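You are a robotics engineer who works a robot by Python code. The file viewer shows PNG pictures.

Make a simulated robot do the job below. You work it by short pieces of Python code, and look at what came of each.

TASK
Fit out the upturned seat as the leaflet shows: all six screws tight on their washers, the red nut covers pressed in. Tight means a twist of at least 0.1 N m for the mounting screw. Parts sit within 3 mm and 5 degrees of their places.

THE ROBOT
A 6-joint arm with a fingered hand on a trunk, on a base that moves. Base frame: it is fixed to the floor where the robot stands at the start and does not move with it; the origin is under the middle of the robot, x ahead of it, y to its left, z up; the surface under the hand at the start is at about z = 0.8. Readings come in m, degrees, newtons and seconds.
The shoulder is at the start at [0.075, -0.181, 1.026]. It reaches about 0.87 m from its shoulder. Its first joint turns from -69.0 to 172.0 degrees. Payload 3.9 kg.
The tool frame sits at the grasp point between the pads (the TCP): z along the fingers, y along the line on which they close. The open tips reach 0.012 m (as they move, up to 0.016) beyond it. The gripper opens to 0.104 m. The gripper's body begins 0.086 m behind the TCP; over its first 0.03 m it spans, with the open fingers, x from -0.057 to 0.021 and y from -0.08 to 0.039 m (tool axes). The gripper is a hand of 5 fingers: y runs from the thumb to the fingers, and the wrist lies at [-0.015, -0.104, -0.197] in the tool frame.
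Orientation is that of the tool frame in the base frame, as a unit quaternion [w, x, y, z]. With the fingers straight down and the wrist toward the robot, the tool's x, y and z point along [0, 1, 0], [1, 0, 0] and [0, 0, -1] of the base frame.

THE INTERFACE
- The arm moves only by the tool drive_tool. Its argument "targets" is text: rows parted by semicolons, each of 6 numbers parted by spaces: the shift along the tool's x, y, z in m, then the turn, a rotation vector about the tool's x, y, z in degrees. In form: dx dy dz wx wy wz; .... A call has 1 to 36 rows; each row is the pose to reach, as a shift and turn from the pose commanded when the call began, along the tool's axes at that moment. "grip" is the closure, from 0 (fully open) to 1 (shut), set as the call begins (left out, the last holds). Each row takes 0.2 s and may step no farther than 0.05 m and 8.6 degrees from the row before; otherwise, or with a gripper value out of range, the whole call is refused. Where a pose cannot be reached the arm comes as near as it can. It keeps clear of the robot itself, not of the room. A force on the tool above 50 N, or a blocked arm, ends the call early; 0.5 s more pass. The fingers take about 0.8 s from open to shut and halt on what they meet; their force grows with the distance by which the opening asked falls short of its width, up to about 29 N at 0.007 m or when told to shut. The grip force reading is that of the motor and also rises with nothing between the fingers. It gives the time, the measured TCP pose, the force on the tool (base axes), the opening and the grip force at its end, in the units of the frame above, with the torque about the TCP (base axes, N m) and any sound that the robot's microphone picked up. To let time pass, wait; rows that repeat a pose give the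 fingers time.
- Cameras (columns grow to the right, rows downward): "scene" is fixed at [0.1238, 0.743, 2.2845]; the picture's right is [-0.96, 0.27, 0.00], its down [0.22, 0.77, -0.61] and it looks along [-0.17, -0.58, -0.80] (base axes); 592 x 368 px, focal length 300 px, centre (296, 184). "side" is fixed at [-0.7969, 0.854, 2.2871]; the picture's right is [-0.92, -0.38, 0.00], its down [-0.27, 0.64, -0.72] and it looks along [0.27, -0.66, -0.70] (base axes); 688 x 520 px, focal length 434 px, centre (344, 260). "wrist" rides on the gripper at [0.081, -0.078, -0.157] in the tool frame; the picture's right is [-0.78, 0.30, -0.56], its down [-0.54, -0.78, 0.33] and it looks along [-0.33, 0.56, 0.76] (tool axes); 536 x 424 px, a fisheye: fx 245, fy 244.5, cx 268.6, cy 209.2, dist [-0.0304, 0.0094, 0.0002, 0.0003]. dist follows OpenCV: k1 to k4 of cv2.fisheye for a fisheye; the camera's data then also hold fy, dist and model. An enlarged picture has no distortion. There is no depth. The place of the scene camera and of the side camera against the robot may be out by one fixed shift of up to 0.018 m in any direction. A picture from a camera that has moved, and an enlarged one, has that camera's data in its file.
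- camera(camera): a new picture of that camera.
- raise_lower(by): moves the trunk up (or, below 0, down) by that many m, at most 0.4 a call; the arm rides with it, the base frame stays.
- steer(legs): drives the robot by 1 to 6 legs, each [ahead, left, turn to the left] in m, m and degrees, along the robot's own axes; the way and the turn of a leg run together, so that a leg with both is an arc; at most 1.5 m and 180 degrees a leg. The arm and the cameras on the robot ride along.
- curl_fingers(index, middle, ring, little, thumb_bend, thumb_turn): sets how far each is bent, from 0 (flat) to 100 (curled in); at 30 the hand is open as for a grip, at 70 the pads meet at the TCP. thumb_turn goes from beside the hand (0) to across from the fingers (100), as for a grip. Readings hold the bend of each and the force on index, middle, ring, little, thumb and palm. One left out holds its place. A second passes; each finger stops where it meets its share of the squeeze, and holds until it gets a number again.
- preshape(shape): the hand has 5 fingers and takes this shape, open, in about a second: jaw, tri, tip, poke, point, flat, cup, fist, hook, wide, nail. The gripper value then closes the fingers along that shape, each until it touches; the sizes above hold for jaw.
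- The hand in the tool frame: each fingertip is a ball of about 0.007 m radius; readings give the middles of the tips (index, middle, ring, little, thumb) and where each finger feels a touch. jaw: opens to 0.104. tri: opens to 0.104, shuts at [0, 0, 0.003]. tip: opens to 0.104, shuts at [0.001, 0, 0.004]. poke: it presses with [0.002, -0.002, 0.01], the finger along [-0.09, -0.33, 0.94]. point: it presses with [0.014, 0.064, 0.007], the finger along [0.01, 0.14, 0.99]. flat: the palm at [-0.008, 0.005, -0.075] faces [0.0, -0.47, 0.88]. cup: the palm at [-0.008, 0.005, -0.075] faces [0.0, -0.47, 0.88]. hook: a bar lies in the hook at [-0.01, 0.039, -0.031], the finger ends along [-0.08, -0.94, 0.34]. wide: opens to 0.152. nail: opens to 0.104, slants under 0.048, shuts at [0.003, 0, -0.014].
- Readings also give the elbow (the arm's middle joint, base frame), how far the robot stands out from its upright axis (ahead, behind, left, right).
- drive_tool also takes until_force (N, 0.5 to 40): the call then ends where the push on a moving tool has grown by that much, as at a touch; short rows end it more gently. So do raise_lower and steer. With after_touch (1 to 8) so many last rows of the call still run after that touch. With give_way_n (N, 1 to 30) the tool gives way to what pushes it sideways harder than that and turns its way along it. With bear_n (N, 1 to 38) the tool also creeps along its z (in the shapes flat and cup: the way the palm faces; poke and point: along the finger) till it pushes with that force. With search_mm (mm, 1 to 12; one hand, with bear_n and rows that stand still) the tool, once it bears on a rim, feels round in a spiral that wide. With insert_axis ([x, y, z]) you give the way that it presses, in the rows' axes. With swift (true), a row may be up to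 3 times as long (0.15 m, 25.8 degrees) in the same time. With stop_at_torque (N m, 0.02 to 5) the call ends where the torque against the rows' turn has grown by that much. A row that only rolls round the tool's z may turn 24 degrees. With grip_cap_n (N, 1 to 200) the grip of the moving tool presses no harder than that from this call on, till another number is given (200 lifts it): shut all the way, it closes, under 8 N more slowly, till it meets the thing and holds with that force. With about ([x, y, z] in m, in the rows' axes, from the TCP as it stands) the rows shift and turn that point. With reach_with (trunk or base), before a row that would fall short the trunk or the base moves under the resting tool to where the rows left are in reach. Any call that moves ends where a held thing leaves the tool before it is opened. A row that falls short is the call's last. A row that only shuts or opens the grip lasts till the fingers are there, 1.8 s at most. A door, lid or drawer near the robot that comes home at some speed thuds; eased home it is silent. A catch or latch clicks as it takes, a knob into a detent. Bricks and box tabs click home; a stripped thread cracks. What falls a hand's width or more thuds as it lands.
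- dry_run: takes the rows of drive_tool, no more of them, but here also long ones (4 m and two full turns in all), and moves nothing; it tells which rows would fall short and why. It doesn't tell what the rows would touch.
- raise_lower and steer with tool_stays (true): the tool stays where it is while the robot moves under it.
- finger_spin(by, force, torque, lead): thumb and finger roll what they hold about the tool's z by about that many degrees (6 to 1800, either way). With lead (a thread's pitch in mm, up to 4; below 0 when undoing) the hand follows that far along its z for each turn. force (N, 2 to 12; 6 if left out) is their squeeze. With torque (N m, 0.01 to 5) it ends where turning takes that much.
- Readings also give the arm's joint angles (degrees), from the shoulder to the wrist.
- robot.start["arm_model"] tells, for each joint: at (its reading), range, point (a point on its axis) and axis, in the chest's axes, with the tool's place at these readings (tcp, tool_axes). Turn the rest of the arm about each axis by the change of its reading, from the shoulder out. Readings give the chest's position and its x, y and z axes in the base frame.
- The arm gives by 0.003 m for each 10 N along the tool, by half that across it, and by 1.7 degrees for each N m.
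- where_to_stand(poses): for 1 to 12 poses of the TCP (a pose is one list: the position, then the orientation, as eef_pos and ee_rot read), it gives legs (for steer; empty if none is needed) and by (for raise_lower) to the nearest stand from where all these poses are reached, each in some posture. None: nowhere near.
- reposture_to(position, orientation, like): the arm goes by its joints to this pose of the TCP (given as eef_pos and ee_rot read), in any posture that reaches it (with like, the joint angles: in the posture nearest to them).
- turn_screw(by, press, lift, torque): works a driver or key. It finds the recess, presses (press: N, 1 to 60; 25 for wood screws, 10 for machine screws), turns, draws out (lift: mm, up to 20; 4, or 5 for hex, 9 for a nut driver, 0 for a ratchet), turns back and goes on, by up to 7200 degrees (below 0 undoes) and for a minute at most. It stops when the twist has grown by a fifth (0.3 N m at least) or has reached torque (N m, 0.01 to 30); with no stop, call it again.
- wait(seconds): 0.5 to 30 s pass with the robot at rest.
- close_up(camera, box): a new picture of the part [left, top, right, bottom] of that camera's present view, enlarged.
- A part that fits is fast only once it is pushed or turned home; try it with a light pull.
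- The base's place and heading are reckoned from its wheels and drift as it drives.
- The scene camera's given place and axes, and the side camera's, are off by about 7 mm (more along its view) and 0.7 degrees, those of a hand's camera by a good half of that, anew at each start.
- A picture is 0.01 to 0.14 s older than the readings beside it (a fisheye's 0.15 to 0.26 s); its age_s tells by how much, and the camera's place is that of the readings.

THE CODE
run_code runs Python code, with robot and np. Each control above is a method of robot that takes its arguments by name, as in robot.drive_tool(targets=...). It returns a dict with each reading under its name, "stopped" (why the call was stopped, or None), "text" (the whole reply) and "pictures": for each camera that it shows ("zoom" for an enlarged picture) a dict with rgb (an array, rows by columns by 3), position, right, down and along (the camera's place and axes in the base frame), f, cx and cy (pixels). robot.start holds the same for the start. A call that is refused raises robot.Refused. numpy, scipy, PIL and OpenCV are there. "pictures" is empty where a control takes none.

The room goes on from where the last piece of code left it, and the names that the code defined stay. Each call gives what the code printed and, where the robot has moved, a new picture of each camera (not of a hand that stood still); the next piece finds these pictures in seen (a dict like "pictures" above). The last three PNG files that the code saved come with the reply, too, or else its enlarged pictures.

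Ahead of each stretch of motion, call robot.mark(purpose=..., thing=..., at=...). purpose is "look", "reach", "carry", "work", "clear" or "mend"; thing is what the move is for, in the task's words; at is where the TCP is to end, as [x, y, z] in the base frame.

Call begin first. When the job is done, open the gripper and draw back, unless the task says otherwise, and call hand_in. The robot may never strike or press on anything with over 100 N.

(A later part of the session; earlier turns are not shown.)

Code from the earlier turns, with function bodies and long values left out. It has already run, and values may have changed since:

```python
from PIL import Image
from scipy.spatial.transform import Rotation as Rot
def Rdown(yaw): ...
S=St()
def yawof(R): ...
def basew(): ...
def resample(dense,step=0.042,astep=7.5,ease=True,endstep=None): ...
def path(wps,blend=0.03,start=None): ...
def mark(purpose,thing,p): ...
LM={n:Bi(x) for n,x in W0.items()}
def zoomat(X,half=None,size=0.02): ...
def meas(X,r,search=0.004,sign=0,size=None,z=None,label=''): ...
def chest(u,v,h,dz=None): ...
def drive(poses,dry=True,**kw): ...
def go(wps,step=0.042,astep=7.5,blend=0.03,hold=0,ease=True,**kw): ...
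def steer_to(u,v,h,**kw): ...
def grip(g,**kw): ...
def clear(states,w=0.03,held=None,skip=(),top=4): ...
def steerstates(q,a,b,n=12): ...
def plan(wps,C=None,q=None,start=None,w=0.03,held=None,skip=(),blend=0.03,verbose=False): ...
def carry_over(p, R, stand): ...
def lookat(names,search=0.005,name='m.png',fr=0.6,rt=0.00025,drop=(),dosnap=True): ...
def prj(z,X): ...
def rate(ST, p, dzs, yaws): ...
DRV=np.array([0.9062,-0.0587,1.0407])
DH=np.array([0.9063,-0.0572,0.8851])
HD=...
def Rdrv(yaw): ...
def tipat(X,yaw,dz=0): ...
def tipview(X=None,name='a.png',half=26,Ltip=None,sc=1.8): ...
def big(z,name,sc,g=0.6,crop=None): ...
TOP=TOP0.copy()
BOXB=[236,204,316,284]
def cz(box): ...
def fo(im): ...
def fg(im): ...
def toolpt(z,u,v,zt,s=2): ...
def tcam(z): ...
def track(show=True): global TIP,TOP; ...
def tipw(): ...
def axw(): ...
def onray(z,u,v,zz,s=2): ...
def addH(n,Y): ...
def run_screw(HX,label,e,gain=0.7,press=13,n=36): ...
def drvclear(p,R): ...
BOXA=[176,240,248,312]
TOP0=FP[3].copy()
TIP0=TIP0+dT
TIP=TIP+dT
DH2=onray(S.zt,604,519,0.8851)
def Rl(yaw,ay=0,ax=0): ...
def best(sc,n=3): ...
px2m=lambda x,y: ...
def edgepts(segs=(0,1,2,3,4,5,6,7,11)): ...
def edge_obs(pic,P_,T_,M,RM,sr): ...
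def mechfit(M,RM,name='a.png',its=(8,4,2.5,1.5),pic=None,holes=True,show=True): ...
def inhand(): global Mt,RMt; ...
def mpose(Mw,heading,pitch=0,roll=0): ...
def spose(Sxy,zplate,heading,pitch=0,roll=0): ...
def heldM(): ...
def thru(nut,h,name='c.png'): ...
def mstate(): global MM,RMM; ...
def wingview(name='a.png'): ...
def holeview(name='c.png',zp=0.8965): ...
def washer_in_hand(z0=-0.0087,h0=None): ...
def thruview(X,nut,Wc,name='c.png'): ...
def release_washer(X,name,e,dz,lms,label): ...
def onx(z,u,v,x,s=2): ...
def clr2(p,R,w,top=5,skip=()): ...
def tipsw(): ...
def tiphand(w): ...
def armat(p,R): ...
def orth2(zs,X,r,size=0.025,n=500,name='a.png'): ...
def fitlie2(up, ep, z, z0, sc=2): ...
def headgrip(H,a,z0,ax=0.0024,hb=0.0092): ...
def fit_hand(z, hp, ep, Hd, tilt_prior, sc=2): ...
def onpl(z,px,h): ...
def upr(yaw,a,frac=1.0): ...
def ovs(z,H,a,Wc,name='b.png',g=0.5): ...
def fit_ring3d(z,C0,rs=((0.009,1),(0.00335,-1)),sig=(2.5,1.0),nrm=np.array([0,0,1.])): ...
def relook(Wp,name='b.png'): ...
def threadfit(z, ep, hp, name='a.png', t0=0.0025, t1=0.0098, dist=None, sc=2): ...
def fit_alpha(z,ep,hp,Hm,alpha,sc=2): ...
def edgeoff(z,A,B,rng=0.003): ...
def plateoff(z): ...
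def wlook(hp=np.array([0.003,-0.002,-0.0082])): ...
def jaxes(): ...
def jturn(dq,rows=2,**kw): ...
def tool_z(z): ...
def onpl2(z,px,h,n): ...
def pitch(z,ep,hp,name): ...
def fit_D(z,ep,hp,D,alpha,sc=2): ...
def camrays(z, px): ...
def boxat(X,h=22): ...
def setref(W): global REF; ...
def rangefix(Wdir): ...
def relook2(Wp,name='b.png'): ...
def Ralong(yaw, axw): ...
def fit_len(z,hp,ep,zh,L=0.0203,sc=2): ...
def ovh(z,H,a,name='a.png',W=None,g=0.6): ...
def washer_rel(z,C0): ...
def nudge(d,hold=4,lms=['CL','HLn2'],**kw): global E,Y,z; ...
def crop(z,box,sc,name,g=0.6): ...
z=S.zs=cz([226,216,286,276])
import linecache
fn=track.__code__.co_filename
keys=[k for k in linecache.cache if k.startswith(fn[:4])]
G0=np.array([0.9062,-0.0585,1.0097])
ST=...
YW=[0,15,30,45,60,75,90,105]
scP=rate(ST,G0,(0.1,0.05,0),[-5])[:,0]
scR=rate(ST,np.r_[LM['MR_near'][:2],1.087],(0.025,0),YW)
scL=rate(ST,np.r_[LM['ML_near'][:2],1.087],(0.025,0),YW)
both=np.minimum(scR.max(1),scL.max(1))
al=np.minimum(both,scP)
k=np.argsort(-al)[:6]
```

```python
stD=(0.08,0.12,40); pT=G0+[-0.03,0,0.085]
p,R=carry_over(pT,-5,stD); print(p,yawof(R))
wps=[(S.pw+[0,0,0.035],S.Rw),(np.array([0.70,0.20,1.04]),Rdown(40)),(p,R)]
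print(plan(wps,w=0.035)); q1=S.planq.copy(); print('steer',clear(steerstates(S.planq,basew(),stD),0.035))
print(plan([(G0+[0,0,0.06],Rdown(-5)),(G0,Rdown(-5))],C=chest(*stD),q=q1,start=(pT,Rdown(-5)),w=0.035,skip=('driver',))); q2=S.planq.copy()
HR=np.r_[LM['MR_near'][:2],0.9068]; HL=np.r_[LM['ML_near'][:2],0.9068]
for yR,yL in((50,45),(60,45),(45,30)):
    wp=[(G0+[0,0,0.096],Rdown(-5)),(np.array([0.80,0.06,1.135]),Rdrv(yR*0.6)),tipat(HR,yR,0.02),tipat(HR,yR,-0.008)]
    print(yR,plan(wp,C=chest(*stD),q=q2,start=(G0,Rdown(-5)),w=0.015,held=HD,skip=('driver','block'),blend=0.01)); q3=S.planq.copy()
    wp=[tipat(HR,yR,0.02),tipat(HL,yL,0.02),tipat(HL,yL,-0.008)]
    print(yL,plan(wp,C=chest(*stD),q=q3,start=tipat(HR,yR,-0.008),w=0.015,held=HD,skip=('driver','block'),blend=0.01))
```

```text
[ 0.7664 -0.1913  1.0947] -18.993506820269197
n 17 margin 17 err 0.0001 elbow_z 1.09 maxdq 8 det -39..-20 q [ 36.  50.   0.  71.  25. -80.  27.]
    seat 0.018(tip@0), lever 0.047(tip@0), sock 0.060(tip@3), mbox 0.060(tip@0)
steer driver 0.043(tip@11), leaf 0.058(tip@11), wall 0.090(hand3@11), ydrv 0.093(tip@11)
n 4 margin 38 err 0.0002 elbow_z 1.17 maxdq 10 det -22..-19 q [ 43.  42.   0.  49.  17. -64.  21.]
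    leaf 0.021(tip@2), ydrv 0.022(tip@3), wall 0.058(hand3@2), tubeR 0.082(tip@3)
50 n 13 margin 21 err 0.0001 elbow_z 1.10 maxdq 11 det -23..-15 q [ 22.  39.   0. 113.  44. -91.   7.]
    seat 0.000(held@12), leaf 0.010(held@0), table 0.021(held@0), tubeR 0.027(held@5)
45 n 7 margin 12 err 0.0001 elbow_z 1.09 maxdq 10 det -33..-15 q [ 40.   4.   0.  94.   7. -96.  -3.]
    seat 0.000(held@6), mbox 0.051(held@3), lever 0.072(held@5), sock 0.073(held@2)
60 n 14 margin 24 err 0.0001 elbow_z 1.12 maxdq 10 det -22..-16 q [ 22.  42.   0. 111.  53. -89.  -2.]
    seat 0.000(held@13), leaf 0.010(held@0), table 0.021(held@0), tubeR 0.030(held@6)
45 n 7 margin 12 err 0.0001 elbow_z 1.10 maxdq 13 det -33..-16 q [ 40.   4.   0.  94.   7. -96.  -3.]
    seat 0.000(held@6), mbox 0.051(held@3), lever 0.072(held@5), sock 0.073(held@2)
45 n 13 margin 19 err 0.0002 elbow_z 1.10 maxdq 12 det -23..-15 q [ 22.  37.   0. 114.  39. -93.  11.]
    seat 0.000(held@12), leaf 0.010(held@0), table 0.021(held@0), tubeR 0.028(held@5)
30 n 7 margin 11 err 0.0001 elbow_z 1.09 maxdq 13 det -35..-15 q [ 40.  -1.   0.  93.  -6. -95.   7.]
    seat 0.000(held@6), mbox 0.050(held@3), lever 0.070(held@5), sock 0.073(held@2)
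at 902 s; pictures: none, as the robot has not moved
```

```python
ims=[]
for n in('ML_near','MR_near'):
    m=meas(np.r_[LM[n][:2],0.9068],0.0043,0.003,label=n); print(n,((m['Y']-LM[n])*1000).round(2),m['r'],m['fr']); ims.append(m['im'])
Image.fromarray(np.hstack(ims)).save('b.png')
mark('clear','mechanism screw (left)',S.pw+[0,0,0.03])
go([(S.pw+[0,0,0.028],S.Rw)],step=0.012,grip=0.80,grip_cap_n=200)
mark('reach','power driver',G0)
p,R=carry_over(pT,-5,stD)
go([(S.pw+[0.002,-0.01,0.035],S.Rw),(np.array([0.70,0.20,1.04]),Rdown(40)),(p,R)],grip=0.36)
steer_to(*stD)
lookat(['HRn2','HRf2','CR','HLn2','HLf2','p1','p2'],search=0.008)
z=zoomat(DRV,half=45); big(z,'a.png',1.5,0.7); S.zd=z; print(prj(z,DRV)*1.5)
```

```text
ML_near [-0.09 -0.07 13.44] 0.004331348721214255 0.75
MR_near [-0.14  0.16 13.47] 0.004324512468826077 0.9722222222222222
t 902.8 stopped: None | tcp [0.6862 0.3066 0.9415] yaw 73.1 z [ 0.234 -0.249 -0.94 ] F [0.6, -0.2, -0.3] T [0.01, 0.02, -0.03] w 0.0202 gf 0.2 ff [0.0, 0.0, 0.0, 0.0, 0.1, 0.1] q [ 42.  -6.   0.  63.   4. -76. -51.] 
t 906.6 stopped: None | tcp [ 0.7678 -0.1906  1.0968] yaw -19.0 z [-0.004 -0.001 -1.   ] F [0.2, 0.0, -0.5] T [0.0, 0.0, -0.04] w 0.0668 gf 0.0 ff [0.0, 0.0, 0.0, 0.0, 0.0, 0.0] q [ 36.  50.   0.  73.  24. -82.  28.] 
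t 908.4 stopped: None | tcp [ 0.8759 -0.0595  1.0965] yaw -5.1 z [-0.003 -0.    -1.   ] F [-1.0, 0.3, -0.4] T [0.03, 0.0, 0.0] w 0.0668 gf 0.0 ff [0.0, 0.1, 0.0, 0.1, 0.1, 0.1] q [ 36.  50.   0.  73.  25. -82.  28.] 
base [ 0.08    0.1232 40.0065]
HRn2 [ 1.3 -0.2] r4.35 f0.97 | HRf2 [ 0.4 -0.3] r4.31 f0.92 | 
used ['HRn2', 'HRf2'] | cmd [ 0.8759 -0.0595  1.0965]
dc [0.22 6.75 2.51 4.07 7.02 2.72] sd [0.36 0.33 0.64 0.81 0.7  1.01] rms mm 0.06 tips [1.9 0.7 1. ] T [ 0.7 -4.6  0.   0.  -0.1 17.5]
 view 312 dv [-0.01 -0.01  2.01  0.17  0.48  0.08] rms 0.03 2
tool [ 0.8761 -0.0582  1.0967] yaw -5.03 z [-0.0029 -0.0005 -1.    ] vs reading mm [0.8 1.1 0.1]
[421.1092 396.5859]
at 908 s; pictures: scene, wrist, side, b.png, m.png, a.png
```

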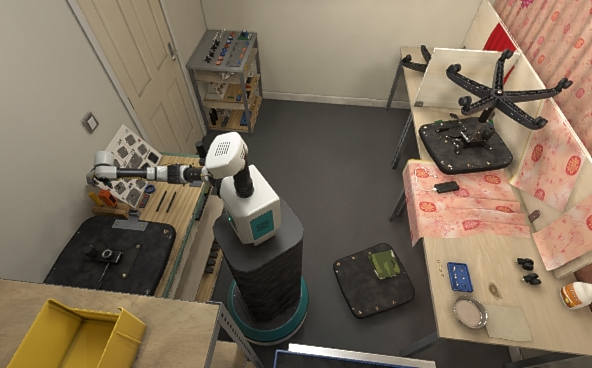

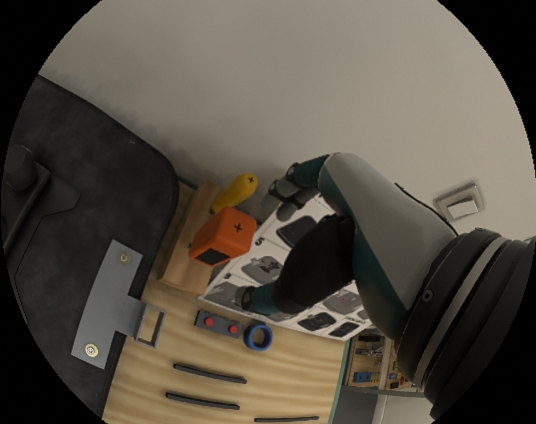

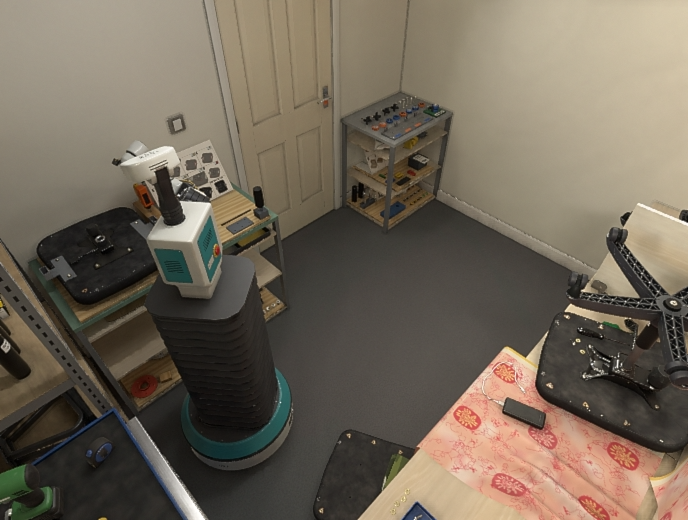

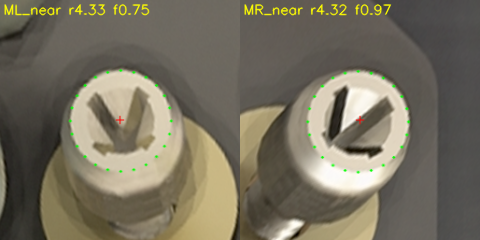

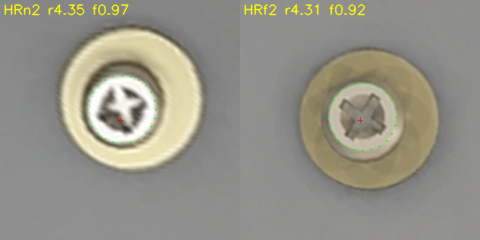

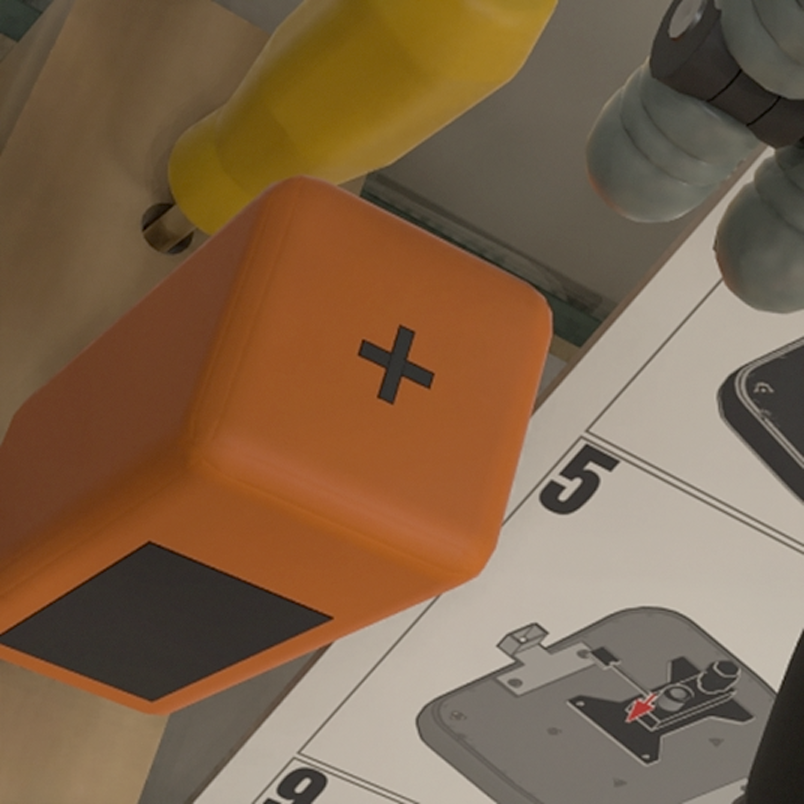

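```python
z=S.zd
c=onray(z,396,364.5,1.0407,1.5); a=onray(z,407,327,1.0407,1.5); b=onray(z,387,402,1.0407,1.5); a2=onray(z,360,348,1.0407,1.5); b2=onray(z,432,381,1.0407,1.5)
print(c,np.degrees(np.arctan2((a-b)[1],(a-b)[0])),np.degrees(np.arctan2((a2-b2)[1],(a2-b2)[0])))
DRV3=c
V312=dict(cov=zoomat(np.array([0.8205,-0.159,0.83]),half=34),ring=zoomat(np.array([0.815,-0.245,0.83]),half=26))
big(V312['cov'],'a.png',2,0.7); big(V312['ring'],'b.png',2,0.7)
z=zoomat(np.array([0.87,-0.2,0.87]),half=70); big(z,'c.png',2,0.9)
```

```text
[ 0.9085 -0.0543  1.0407] 3.480493046422185 92.74195629427474
at 908 s; pictures: a.png, b.png, c.png
```

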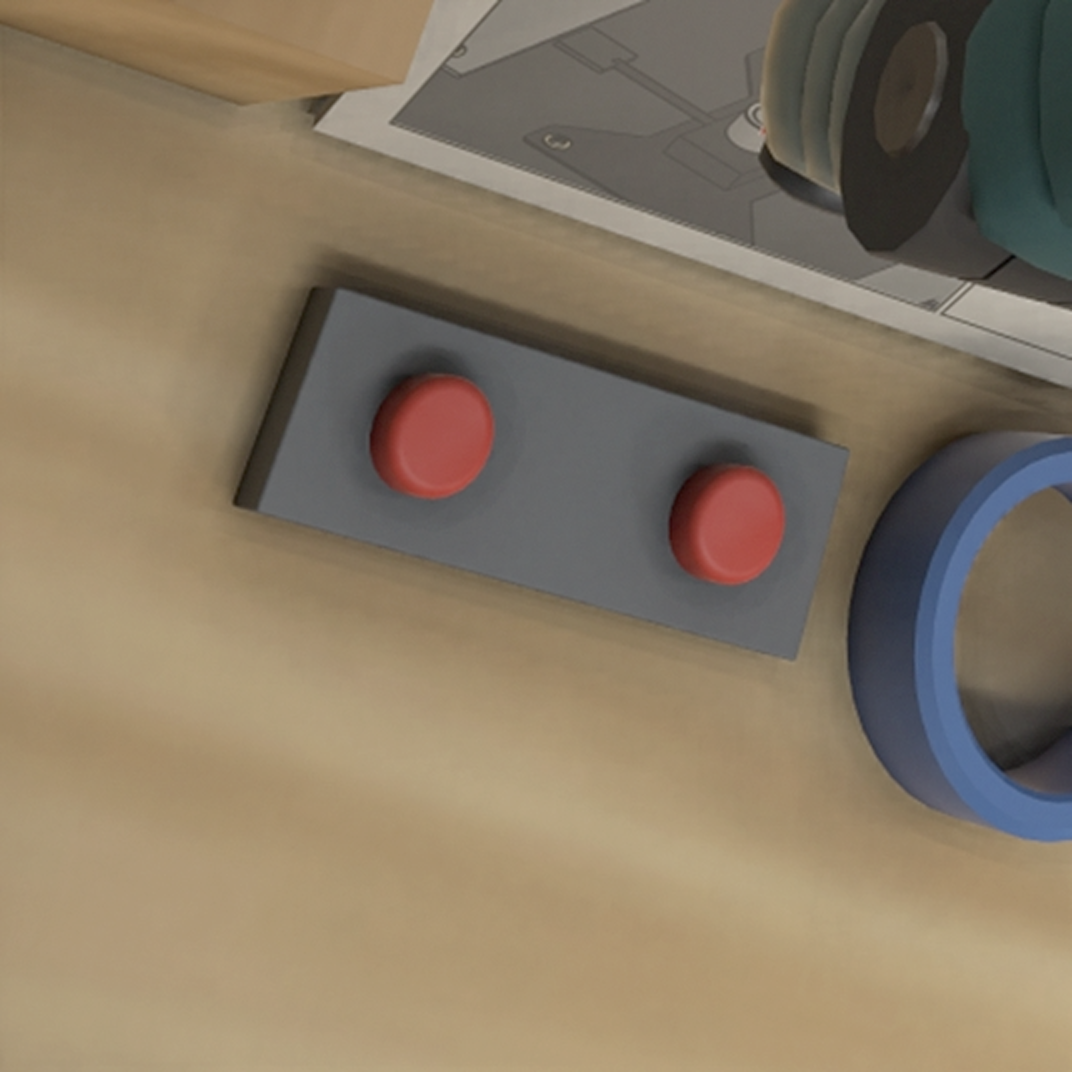

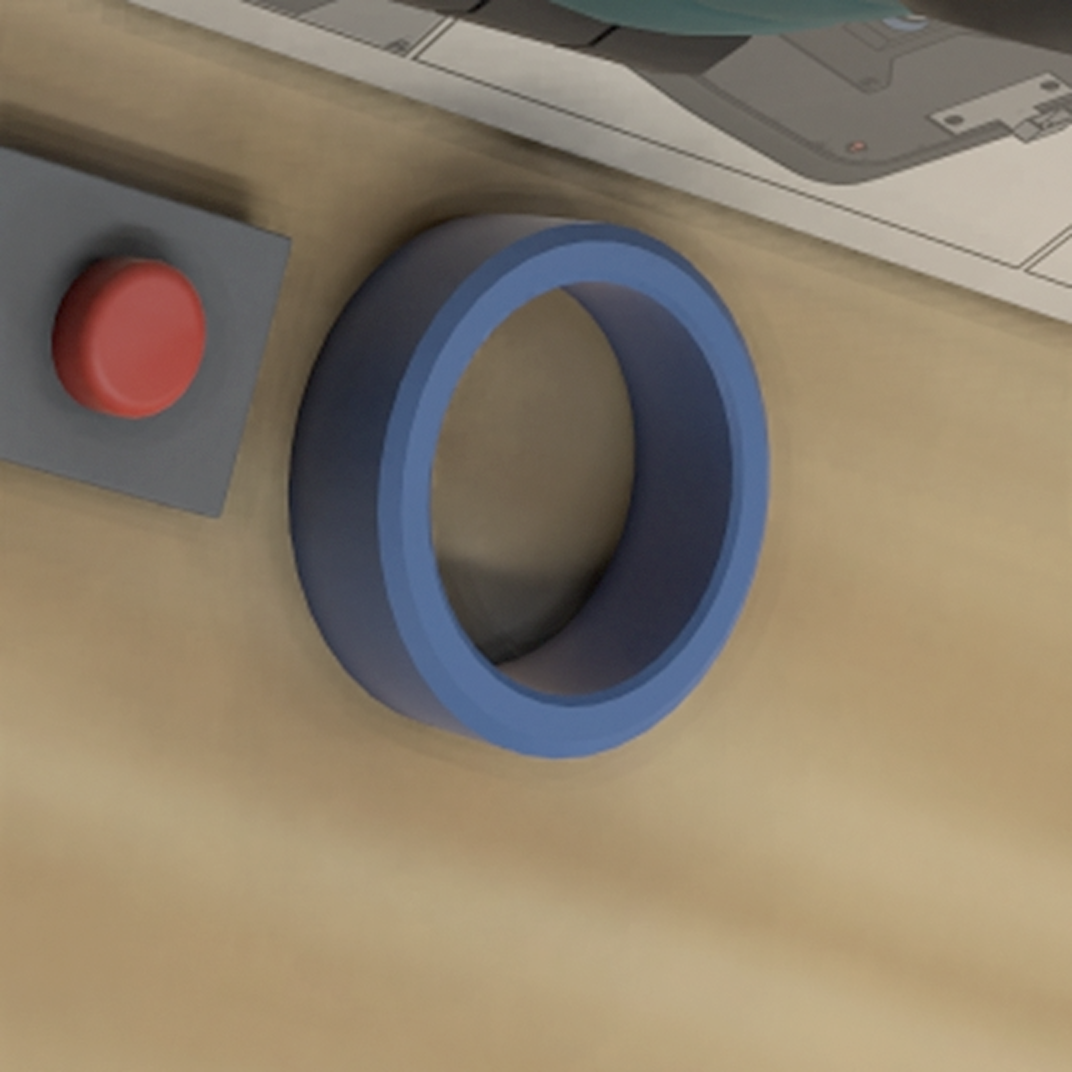

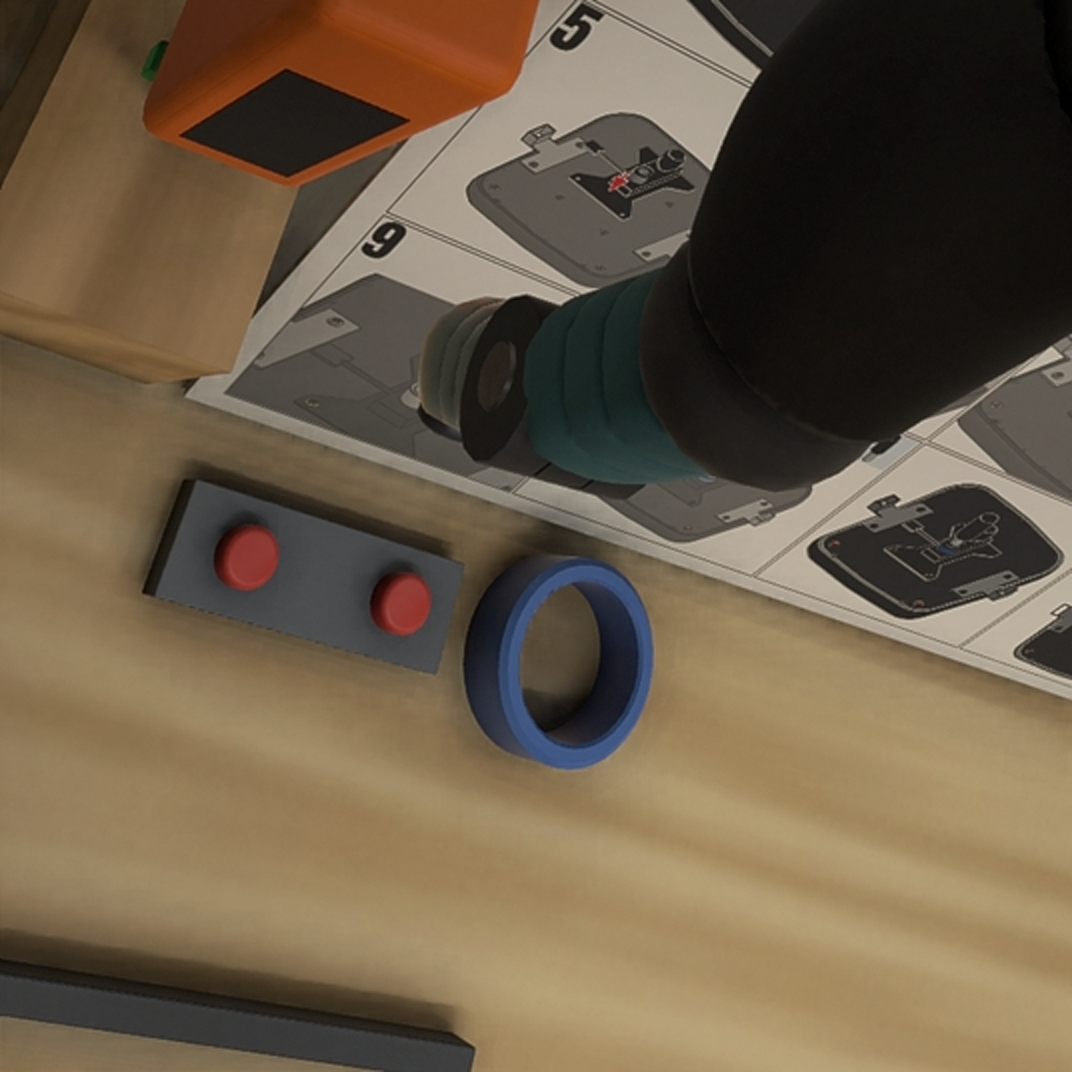

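```python
a0=(DRV-DH)/np.linalg.norm(DRV-DH); a1=(DRV3-DH2)/np.linalg.norm(DRV3-DH2); Rl_=Rot.from_rotvec(np.cross(a0,a1)).as_matrix()
G1=DH2+Rl_@(G0-DH); RG=Rl_@Rdown(3.0); print(G1,RG[:,2],a0,a1)
wps=[(G1+a1*0.062+[-0.004,0,0],RG),(G1+a1*0.04,RG),(G1,RG)]
print(plan(wps,w=0.035,skip=('driver',),blend=0.012))
go(wps,step=0.025,blend=0.012,hold=3)
lookat(['HRn2','HRf2','CR']); print((S.pw-G1)*1000)
big(cz(BOXB),'a.png',1.5,0.7)
```

```text
[ 0.9082 -0.0552  1.0097] [-0.0099 -0.0341 -0.9994] [-0.0006 -0.0096  1.    ] [0.0093 0.0245 0.9997]
n 5 margin 36 err 0.0001 elbow_z 1.18 maxdq 11 det -21..-18 q [ 44.  43.   0.  48.  22. -64.  10.]
    ydrv 0.020(tip@4), leaf 0.022(hand6@4), wall 0.056(hand3@2), tubeR 0.084(tip@4)
t 910.9 stopped: None | tcp [ 0.9069 -0.0549  1.0105] yaw 3.1 z [-0.012 -0.038 -0.999] F [0.6, -0.6, 0.3] T [-0.02, 0.05, 0.0] w 0.0668 gf 0.0 ff [0.0, 0.1, 0.0, 0.1, 0.1, 0.0] q [ 42.  43.   0.  51.  22. -65.  12.] 
   > mean force: [0.18, -0.11, 0.04]
HRf2 [-2.2  0.3] r4.34 f0.86 | 
used ['HRf2'] | cmd [ 0.9082 -0.0552  1.0097]
dc [0.22 6.75 2.51 4.06 7.02 2.72] sd [0.36 0.33 0.64 0.81 0.7  1.01] rms mm 0.06 tips [1.9 0.7 1. ] T [ 2.  -4.7  0.   0.  -0.1 17.5]
 view 313 dv [ 0.66 -0.09  0.07 -0.16 -1.2  -0.11] rms 0.00 1
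tool [ 0.9088 -0.0558  1.009 ] yaw 3.02 z [-0.0086 -0.0355 -0.9993] vs reading mm [ 0.7 -0.7 -1.5]
[ 0.5941 -0.5718 -0.6982]
at 911 s; pictures: scene, wrist, side, m.png, a.png
```

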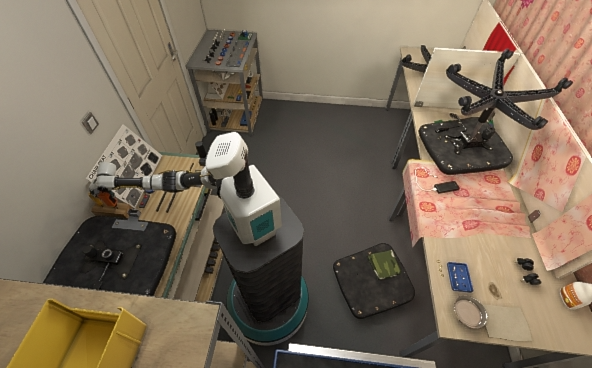

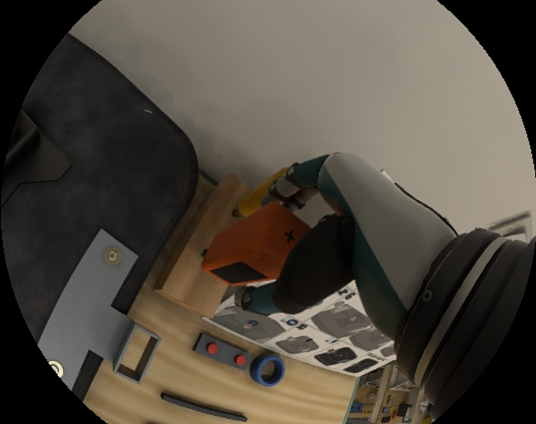

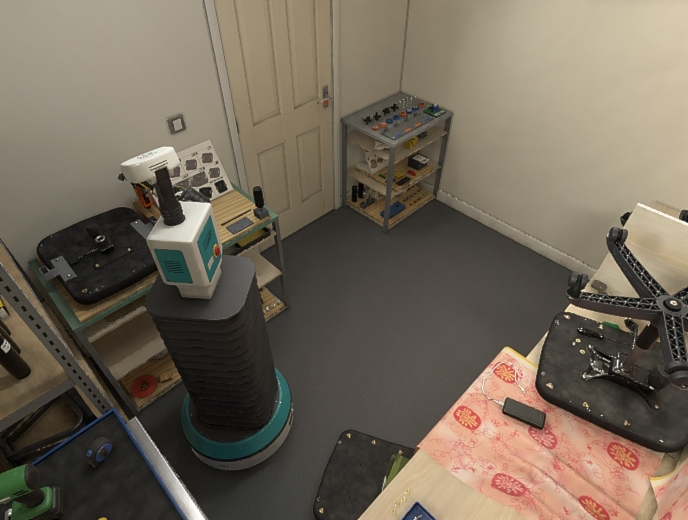

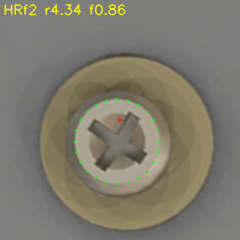

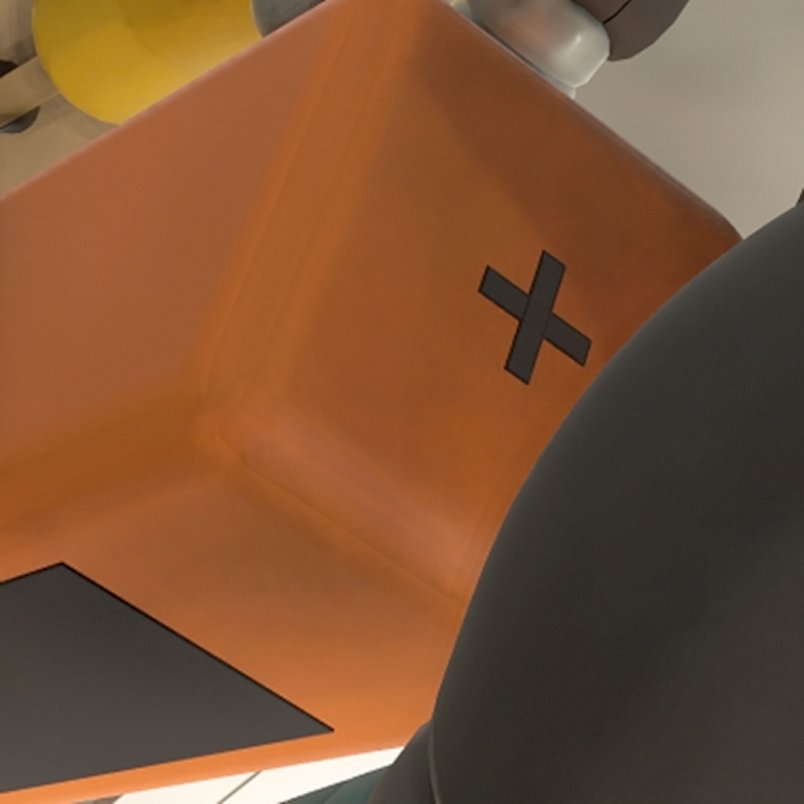

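```python
print(toolpt(cz(BOXB),535,317,-0.031,1.5)*1000)
r=grip(1.0,grip_cap_n=200)
mark('carry','power driver',G1+a1*0.096)
p0,R0=S.pw.copy(),S.Rw.copy()
drive([(p0+a1*z_,R0) for z_ in(0.004,0.014,0.032,0.055,0.075,0.09,0.096,0.096,0.096)],dry=False)
lookat(['HRn2','HRf2','CR']); track(); print(tipw(),axw())
ZA,ZB=cz(BOXA),cz(BOXB); big(ZA,'a.png',2,0.6); big(ZB,'b.png',2,0.6)
tipview(None,name='c.png',half=14)
```

```text
[ -0.3817  -0.1104 -31.    ]
t 912.8 stopped: None | tcp [ 0.9079 -0.0555  1.0102] yaw 3.1 z [-0.012 -0.038 -0.999] F [-0.4, -0.2, 0.1] T [0.01, -0.05, 0.05] w 0.0308 gf 29.1 ff [13.6, 14.2, 0.1, 0.0, 27.5, 0.0] q [ 42.  43.   0.  51.  22. -65.  12.] 
   > mean force: [-0.02, -0.05, -0.1]
   > touch: [[0.0082, 0.0188, 0.005], [-0.0086, 0.0181, 0.0038], -, -, [-0.0001, -0.0229, 0.0021]]
t 915.0 stopped: None | tcp [ 0.9103 -0.0521  1.1068] yaw 3.1 z [-0.012 -0.038 -0.999] F [0.0, -0.4, -3.6] T [0.02, -0.03, 0.02] w 0.03 gf 29.0 ff [13.5, 14.1, 0.0, 0.0, 27.4, 0.0] q [ 50.  45.   0.  57.  21. -78.  10.] 
   > mean force: [-0.09, 0.0, -3.42]
   > touch: [[0.0079, 0.0196, 0.0037], [-0.0083, 0.0188, 0.0032], -, -, [0.0012, -0.0237, 0.0038]]
HRn2 [-0.2 -0.3] r4.39 f1.00 | HRf2 [ 0.1 -0.4] r4.35 f0.89 | 
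used ['HRn2', 'HRf2'] | cmd [ 0.9096 -0.0534  1.1049]
dc [0.22 6.75 2.52 4.06 7.04 2.73] sd [0.36 0.33 0.64 0.81 0.7  1.01] rms mm 0.06 tips [1.9 0.7 1. ] T [ 1.9 -4.8  0.   0.  -0.  17.7]
 view 314 dv [-0.08  0.16 -0.74  0.32 -0.27  0.24] rms 0.01 2
tool [ 0.9109 -0.0523  1.1061] yaw 3.07 z [-0.0107 -0.0343 -0.9994] vs reading mm [ 0.6 -0.5 -0.7]
driver shift mm [ 3.74 -1.19 -1.07] rot deg [-0.83  0.88  9.59] TIP [  2.79   0.19 185.97] res px 7.67 fit [0.052, 0.056, 0.097, 0.121, 0.039]
[ 0.909  -0.0559  0.9201] [ 0.006  -0.0266 -0.9996]
(255, 0, 0) [498.8 474. ]
(255, 0, 255) [498.8 474. ]
at 915 s; pictures: scene, wrist, side, a.png, b.png, c.png
```

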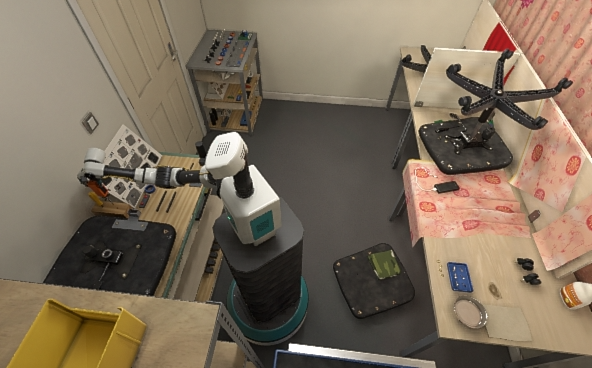

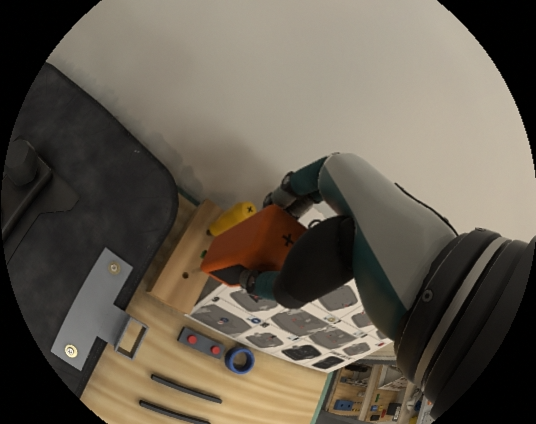

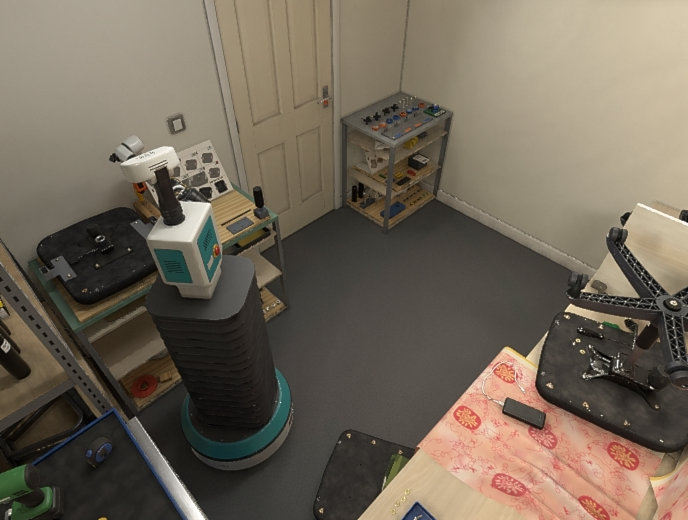

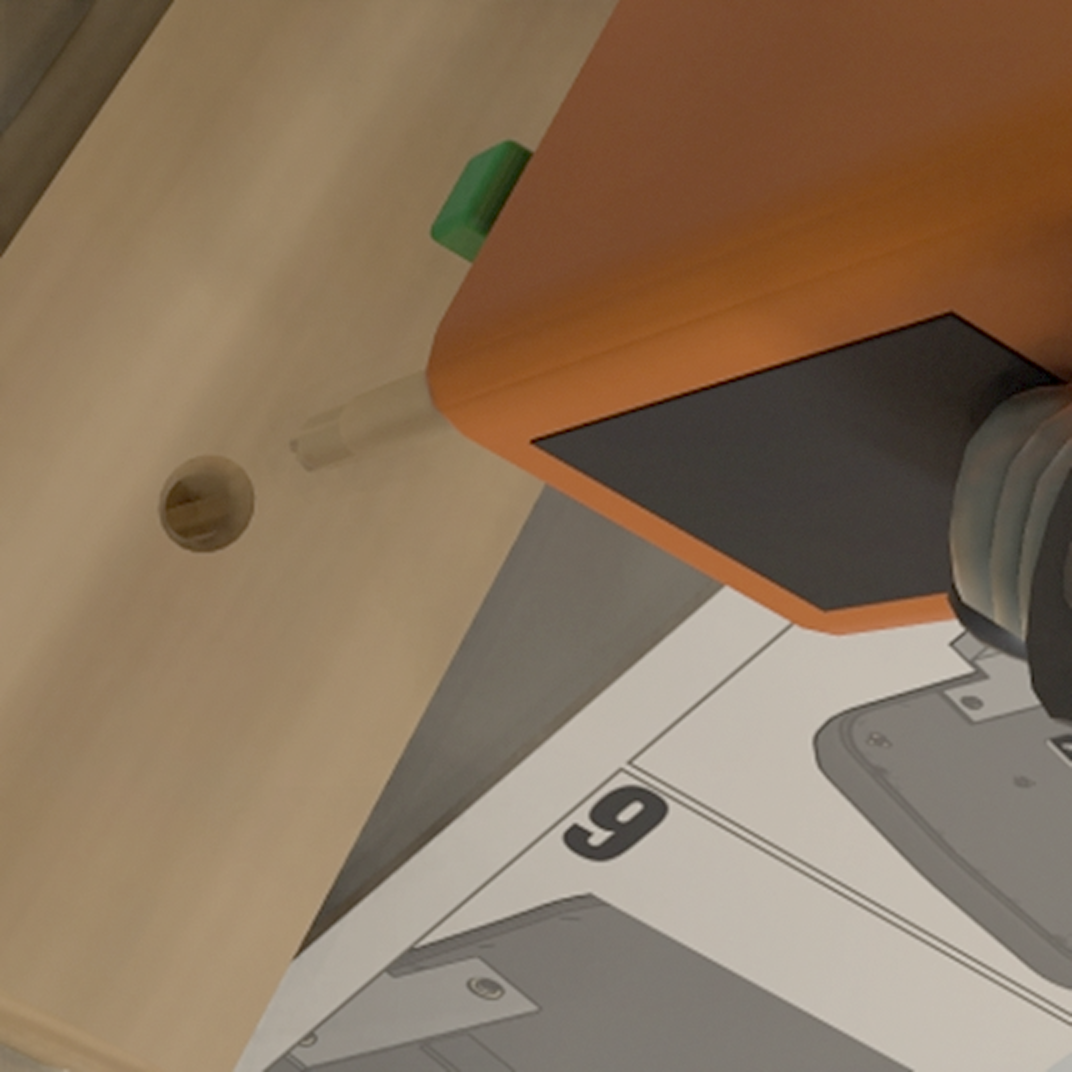

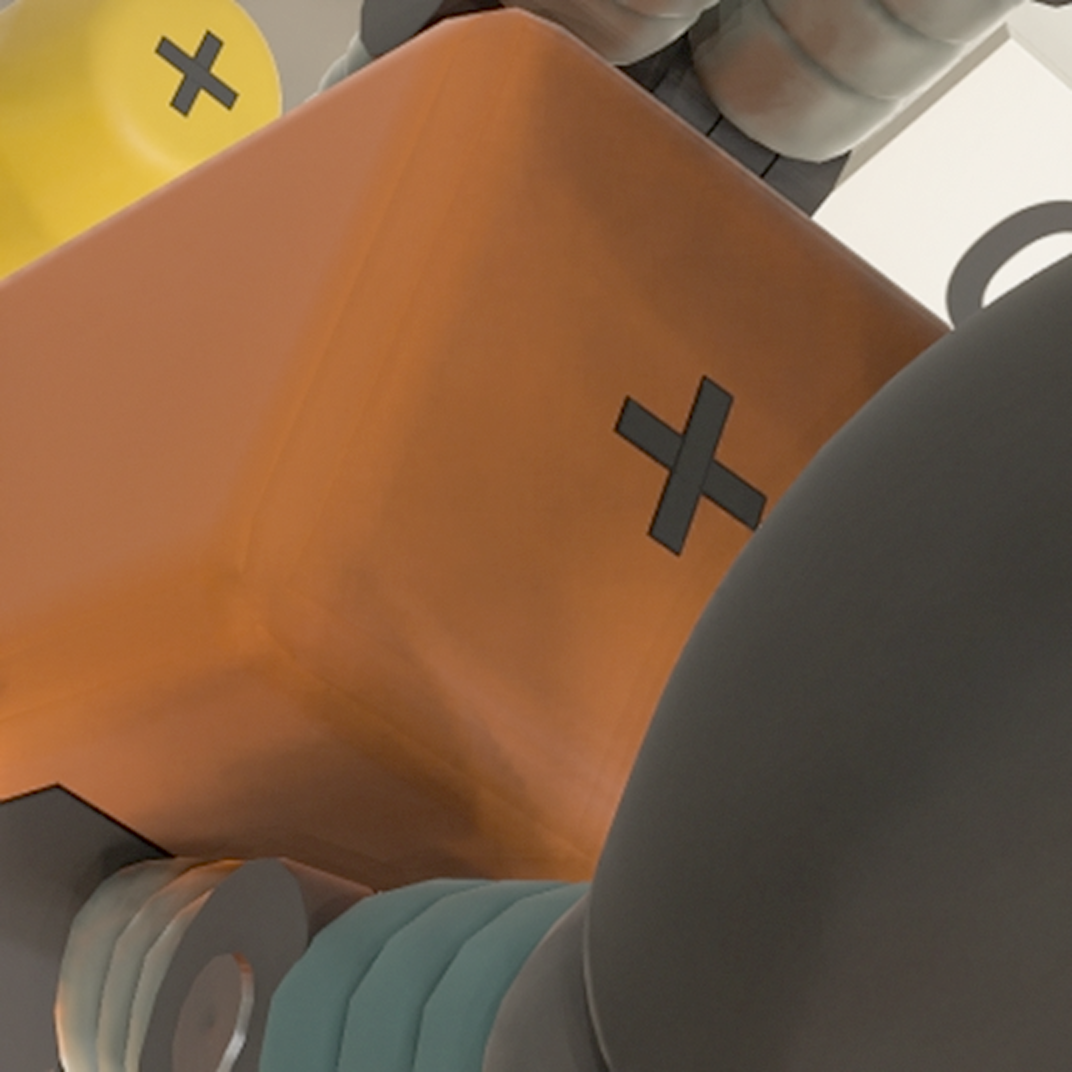

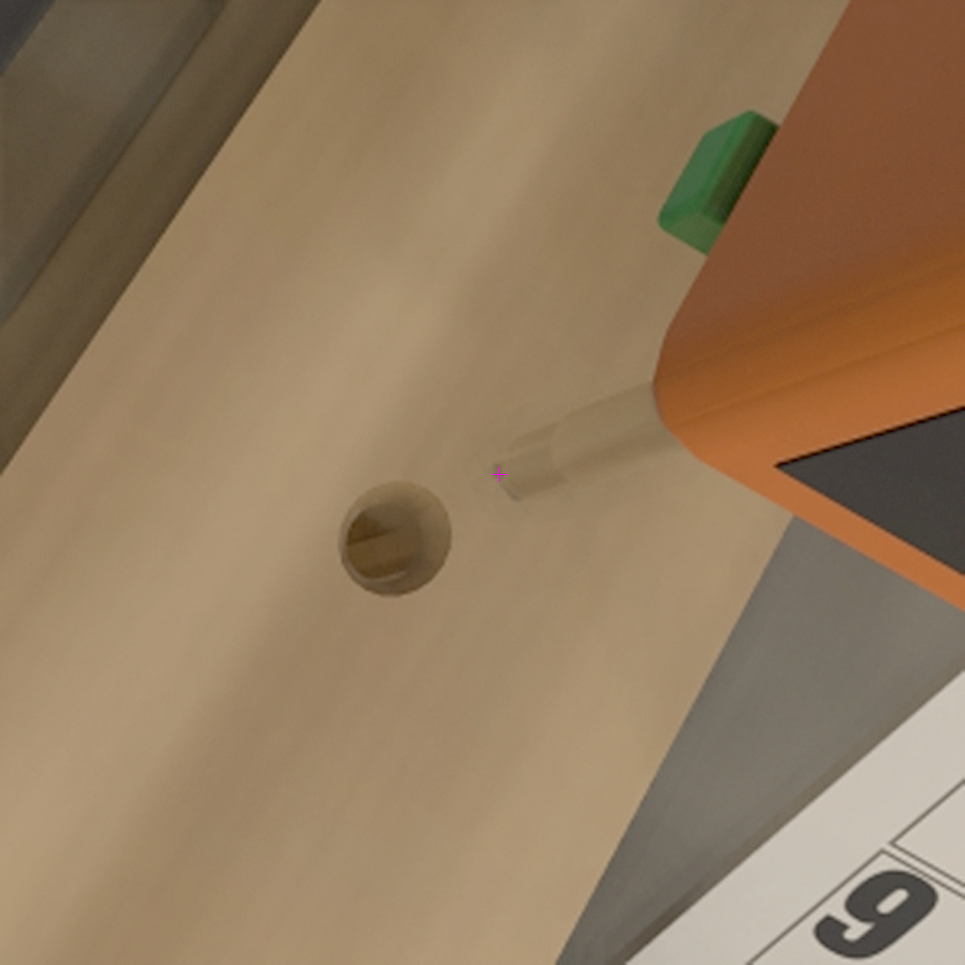

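```python
RA,RB=ZA,ZB; TC=dict(A=tcam(RA),B=tcam(RB))
off=lambda c,L:[(max(2,c[0]+a),c[1]+b) for a,b in L]
FT=[('A',fo,off((531,441),[(-25,-5),(73,-48),(93,7),(63,39)]),(531,441),0.063),
    ('A',fo,off((823,610),[(-75,-21),(-55,-66),(50,-56),(50,4),(0,10)]),(823,610),0.063),
    ('A',fg,[(415,240),(490,125),(550,140),(485,280)],(475,200),0.083),
    ('B',fo,off((692,465),[(-91,-38),(9,-108),(59,-73),(34,32),(-1,107),(-51,82)]),(692,465),-0.031),
    ('B',fo,[(4,780),(55,758),(125,803),(55,833),(4,833)],(57,785),-0.001)]
FP=[toolpt(dict(A=RA,B=RB)[f[0]],f[3][0],f[3][1],f[4],2) for f in FT]; print(np.array(FP).round(4))
TIP0=toolpt(S.zt,511,480,0.187,1.8); TOP0=FP[3].copy(); track()
addH('HMR',np.r_[LM['MR_near'][:2]+[-0.0001,0.0001],0.9068]); addH('HML',np.r_[LM['ML_near'][:2],0.9068])
HX=LM['HMR'].copy(); lab='screw in the mechanism, right hole'
p,R=tipat(HX,55,0.005)
wps=[(np.array([0.81,0.04,1.135]),Rdrv(28)),(p+[0.012,-0.012,0.018],R),(p,R)]; print(plan(wps,w=0.015,held=HD,skip=('driver','block')))
ps=resample(path(wps,0.03,(S.pw,S.Rw)),0.008); print(min((float(s.split('(')[0]),s) for p_,R_ in ps for s in drvclear(p_,R_).split()[1::2]), drvclear(*ps[len(ps)//2]))
```

```text
[[ 0.0147 -0.0219  0.063 ]
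 [-0.0108 -0.0231  0.063 ]
 [ 0.0215 -0.0018  0.083 ]
 [ 0.0002 -0.003  -0.031 ]
 [ 0.0144 -0.0232 -0.001 ]]
driver shift mm [ 0.01 -0.01 -0.01] rot deg [-0.  0. -0.] TIP [  1.32   0.45 186.99] res px 0.02 fit [0.003, 0.002, 0.01, 0.003, 0.004]
n 10 margin 22 err 0.0001 elbow_z 1.12 maxdq 12 det -22..-15 q [ 23.  42.   0. 113.  50. -93.   4.]
    seat 0.013(held@9), tubeR 0.024(held@2), leaf 0.041(held@0), ydrv 0.049(held@0)
(17.3, '17.3(shaft)') block 119.1(shaft) tube 64.5(shaft) tab 59.0(shaft) seat 50.1(shaft) cov 199.7(shaft)
at 915 s; pictures: 3067_zoom.png, 3068_zoom.png
```

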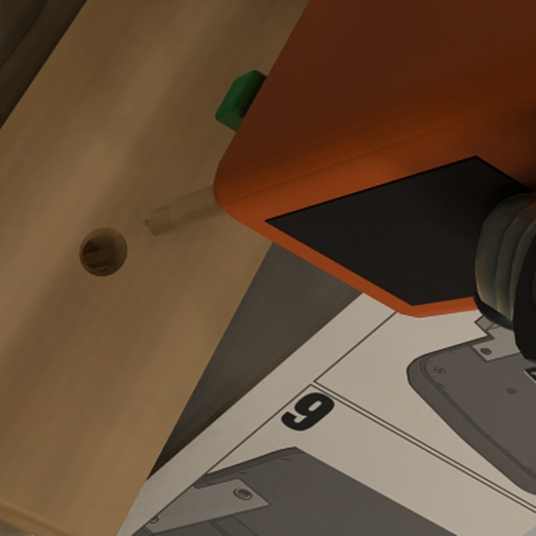

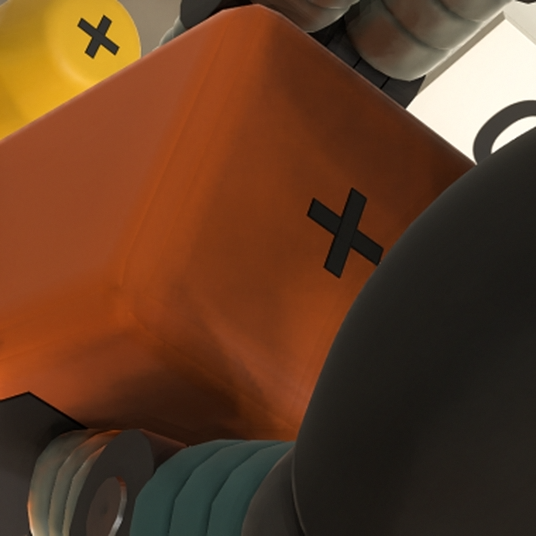

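```python
wps=[(np.array([0.84,0.015,1.138]),Rdrv(22)),(p+[0.012,-0.012,0.018],R),(p,R)]; print(plan(wps,w=0.015,held=HD,skip=('driver','block')))
mark('reach',lab,p)
go(wps,step=0.032,astep=6,blend=0.02,hold=3)
LMR=['HRn2','HRf2','CR','CL','HLn2','HML','HMR']
lookat(LMR,drop=('HMR','HML')); track(); e=tipw()-HX; print('tip-head',e*1000,axw()); tipview(HX,half=12,sc=2)
```

```text
n 10 margin 22 err 0.0001 elbow_z 1.12 maxdq 11 det -22..-15 q [ 23.  42.   0. 113.  50. -93.   4.]
    seat 0.013(held@9), tubeR 0.029(held@2), leaf 0.041(held@0), ydrv 0.049(held@0)
t 918.9 stopped: None | tcp [0.6862 0.1594 1.0979] yaw 54.8 z [-0.004 -0.018 -1.   ] F [0.2, 0.5, -3.0] T [0.02, -0.02, 0.0] w 0.0294 gf 28.7 ff [14.2, 13.6, 0.0, 0.0, 27.8, 0.0] q [ 24.  42.   0. 114.  49. -94.   4.] 
   > mean force: [-0.07, -0.04, -3.19]
   > touch: [[0.0089, 0.0194, 0.004], [-0.008, 0.0183, 0.0031], -, -, [0.0008, -0.0226, 0.0032]]
HRn2 [-0.1 -0.9] r4.34 f0.92 | CR [-0.1 -0.7] r3.69 f0.75 | CL [ 0.4 -0.6] r3.53 f0.93 | HLn2 [ 0.9 -2.4] r4.46 f0.47 | HML [ 0.2 -0.9] r4.33 f0.90 | HMR [ 0.1 -1. ] r4.32 f0.67 | 
used ['HRn2', 'CR', 'CL'] | cmd [0.6884 0.1586 1.0988]
dc [0.22 6.75 2.53 4.08 7.03 2.71] sd [0.36 0.33 0.64 0.8  0.7  1.  ] rms mm 0.06 tips [1.9 0.7 1. ] T [ 1.9 -4.7  0.  -0.  -0.  17.9]
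 view 315 dv [-0.02  0.47 -0.09 -0.02 -0.06  1.1 ] rms 0.02 3
tool [0.6871 0.1587 1.0976] yaw 54.81 z [-0.0044 -0.0177 -0.9998] vs reading mm [ 0.9 -1.  -0.4]
driver shift mm [-0.31  0.27  0.66] rot deg [ 0.65 -0.31 -1.69] TIP [ -0.03  -1.42 187.65] res px 0.81 fit [0.016, 0.013, 0.065, 0.035, 0.019]
tip-head [-1.1254 -2.5441  3.1773] [-0.0018 -0.0139 -0.9999]
(255, 0, 0) [550.5 529.3]
(255, 0, 255) [550.5 529.3]
(0, 255, 0) [548.7 499.6]
at 919 s; pictures: scene, wrist, side, m.png, a.png
```

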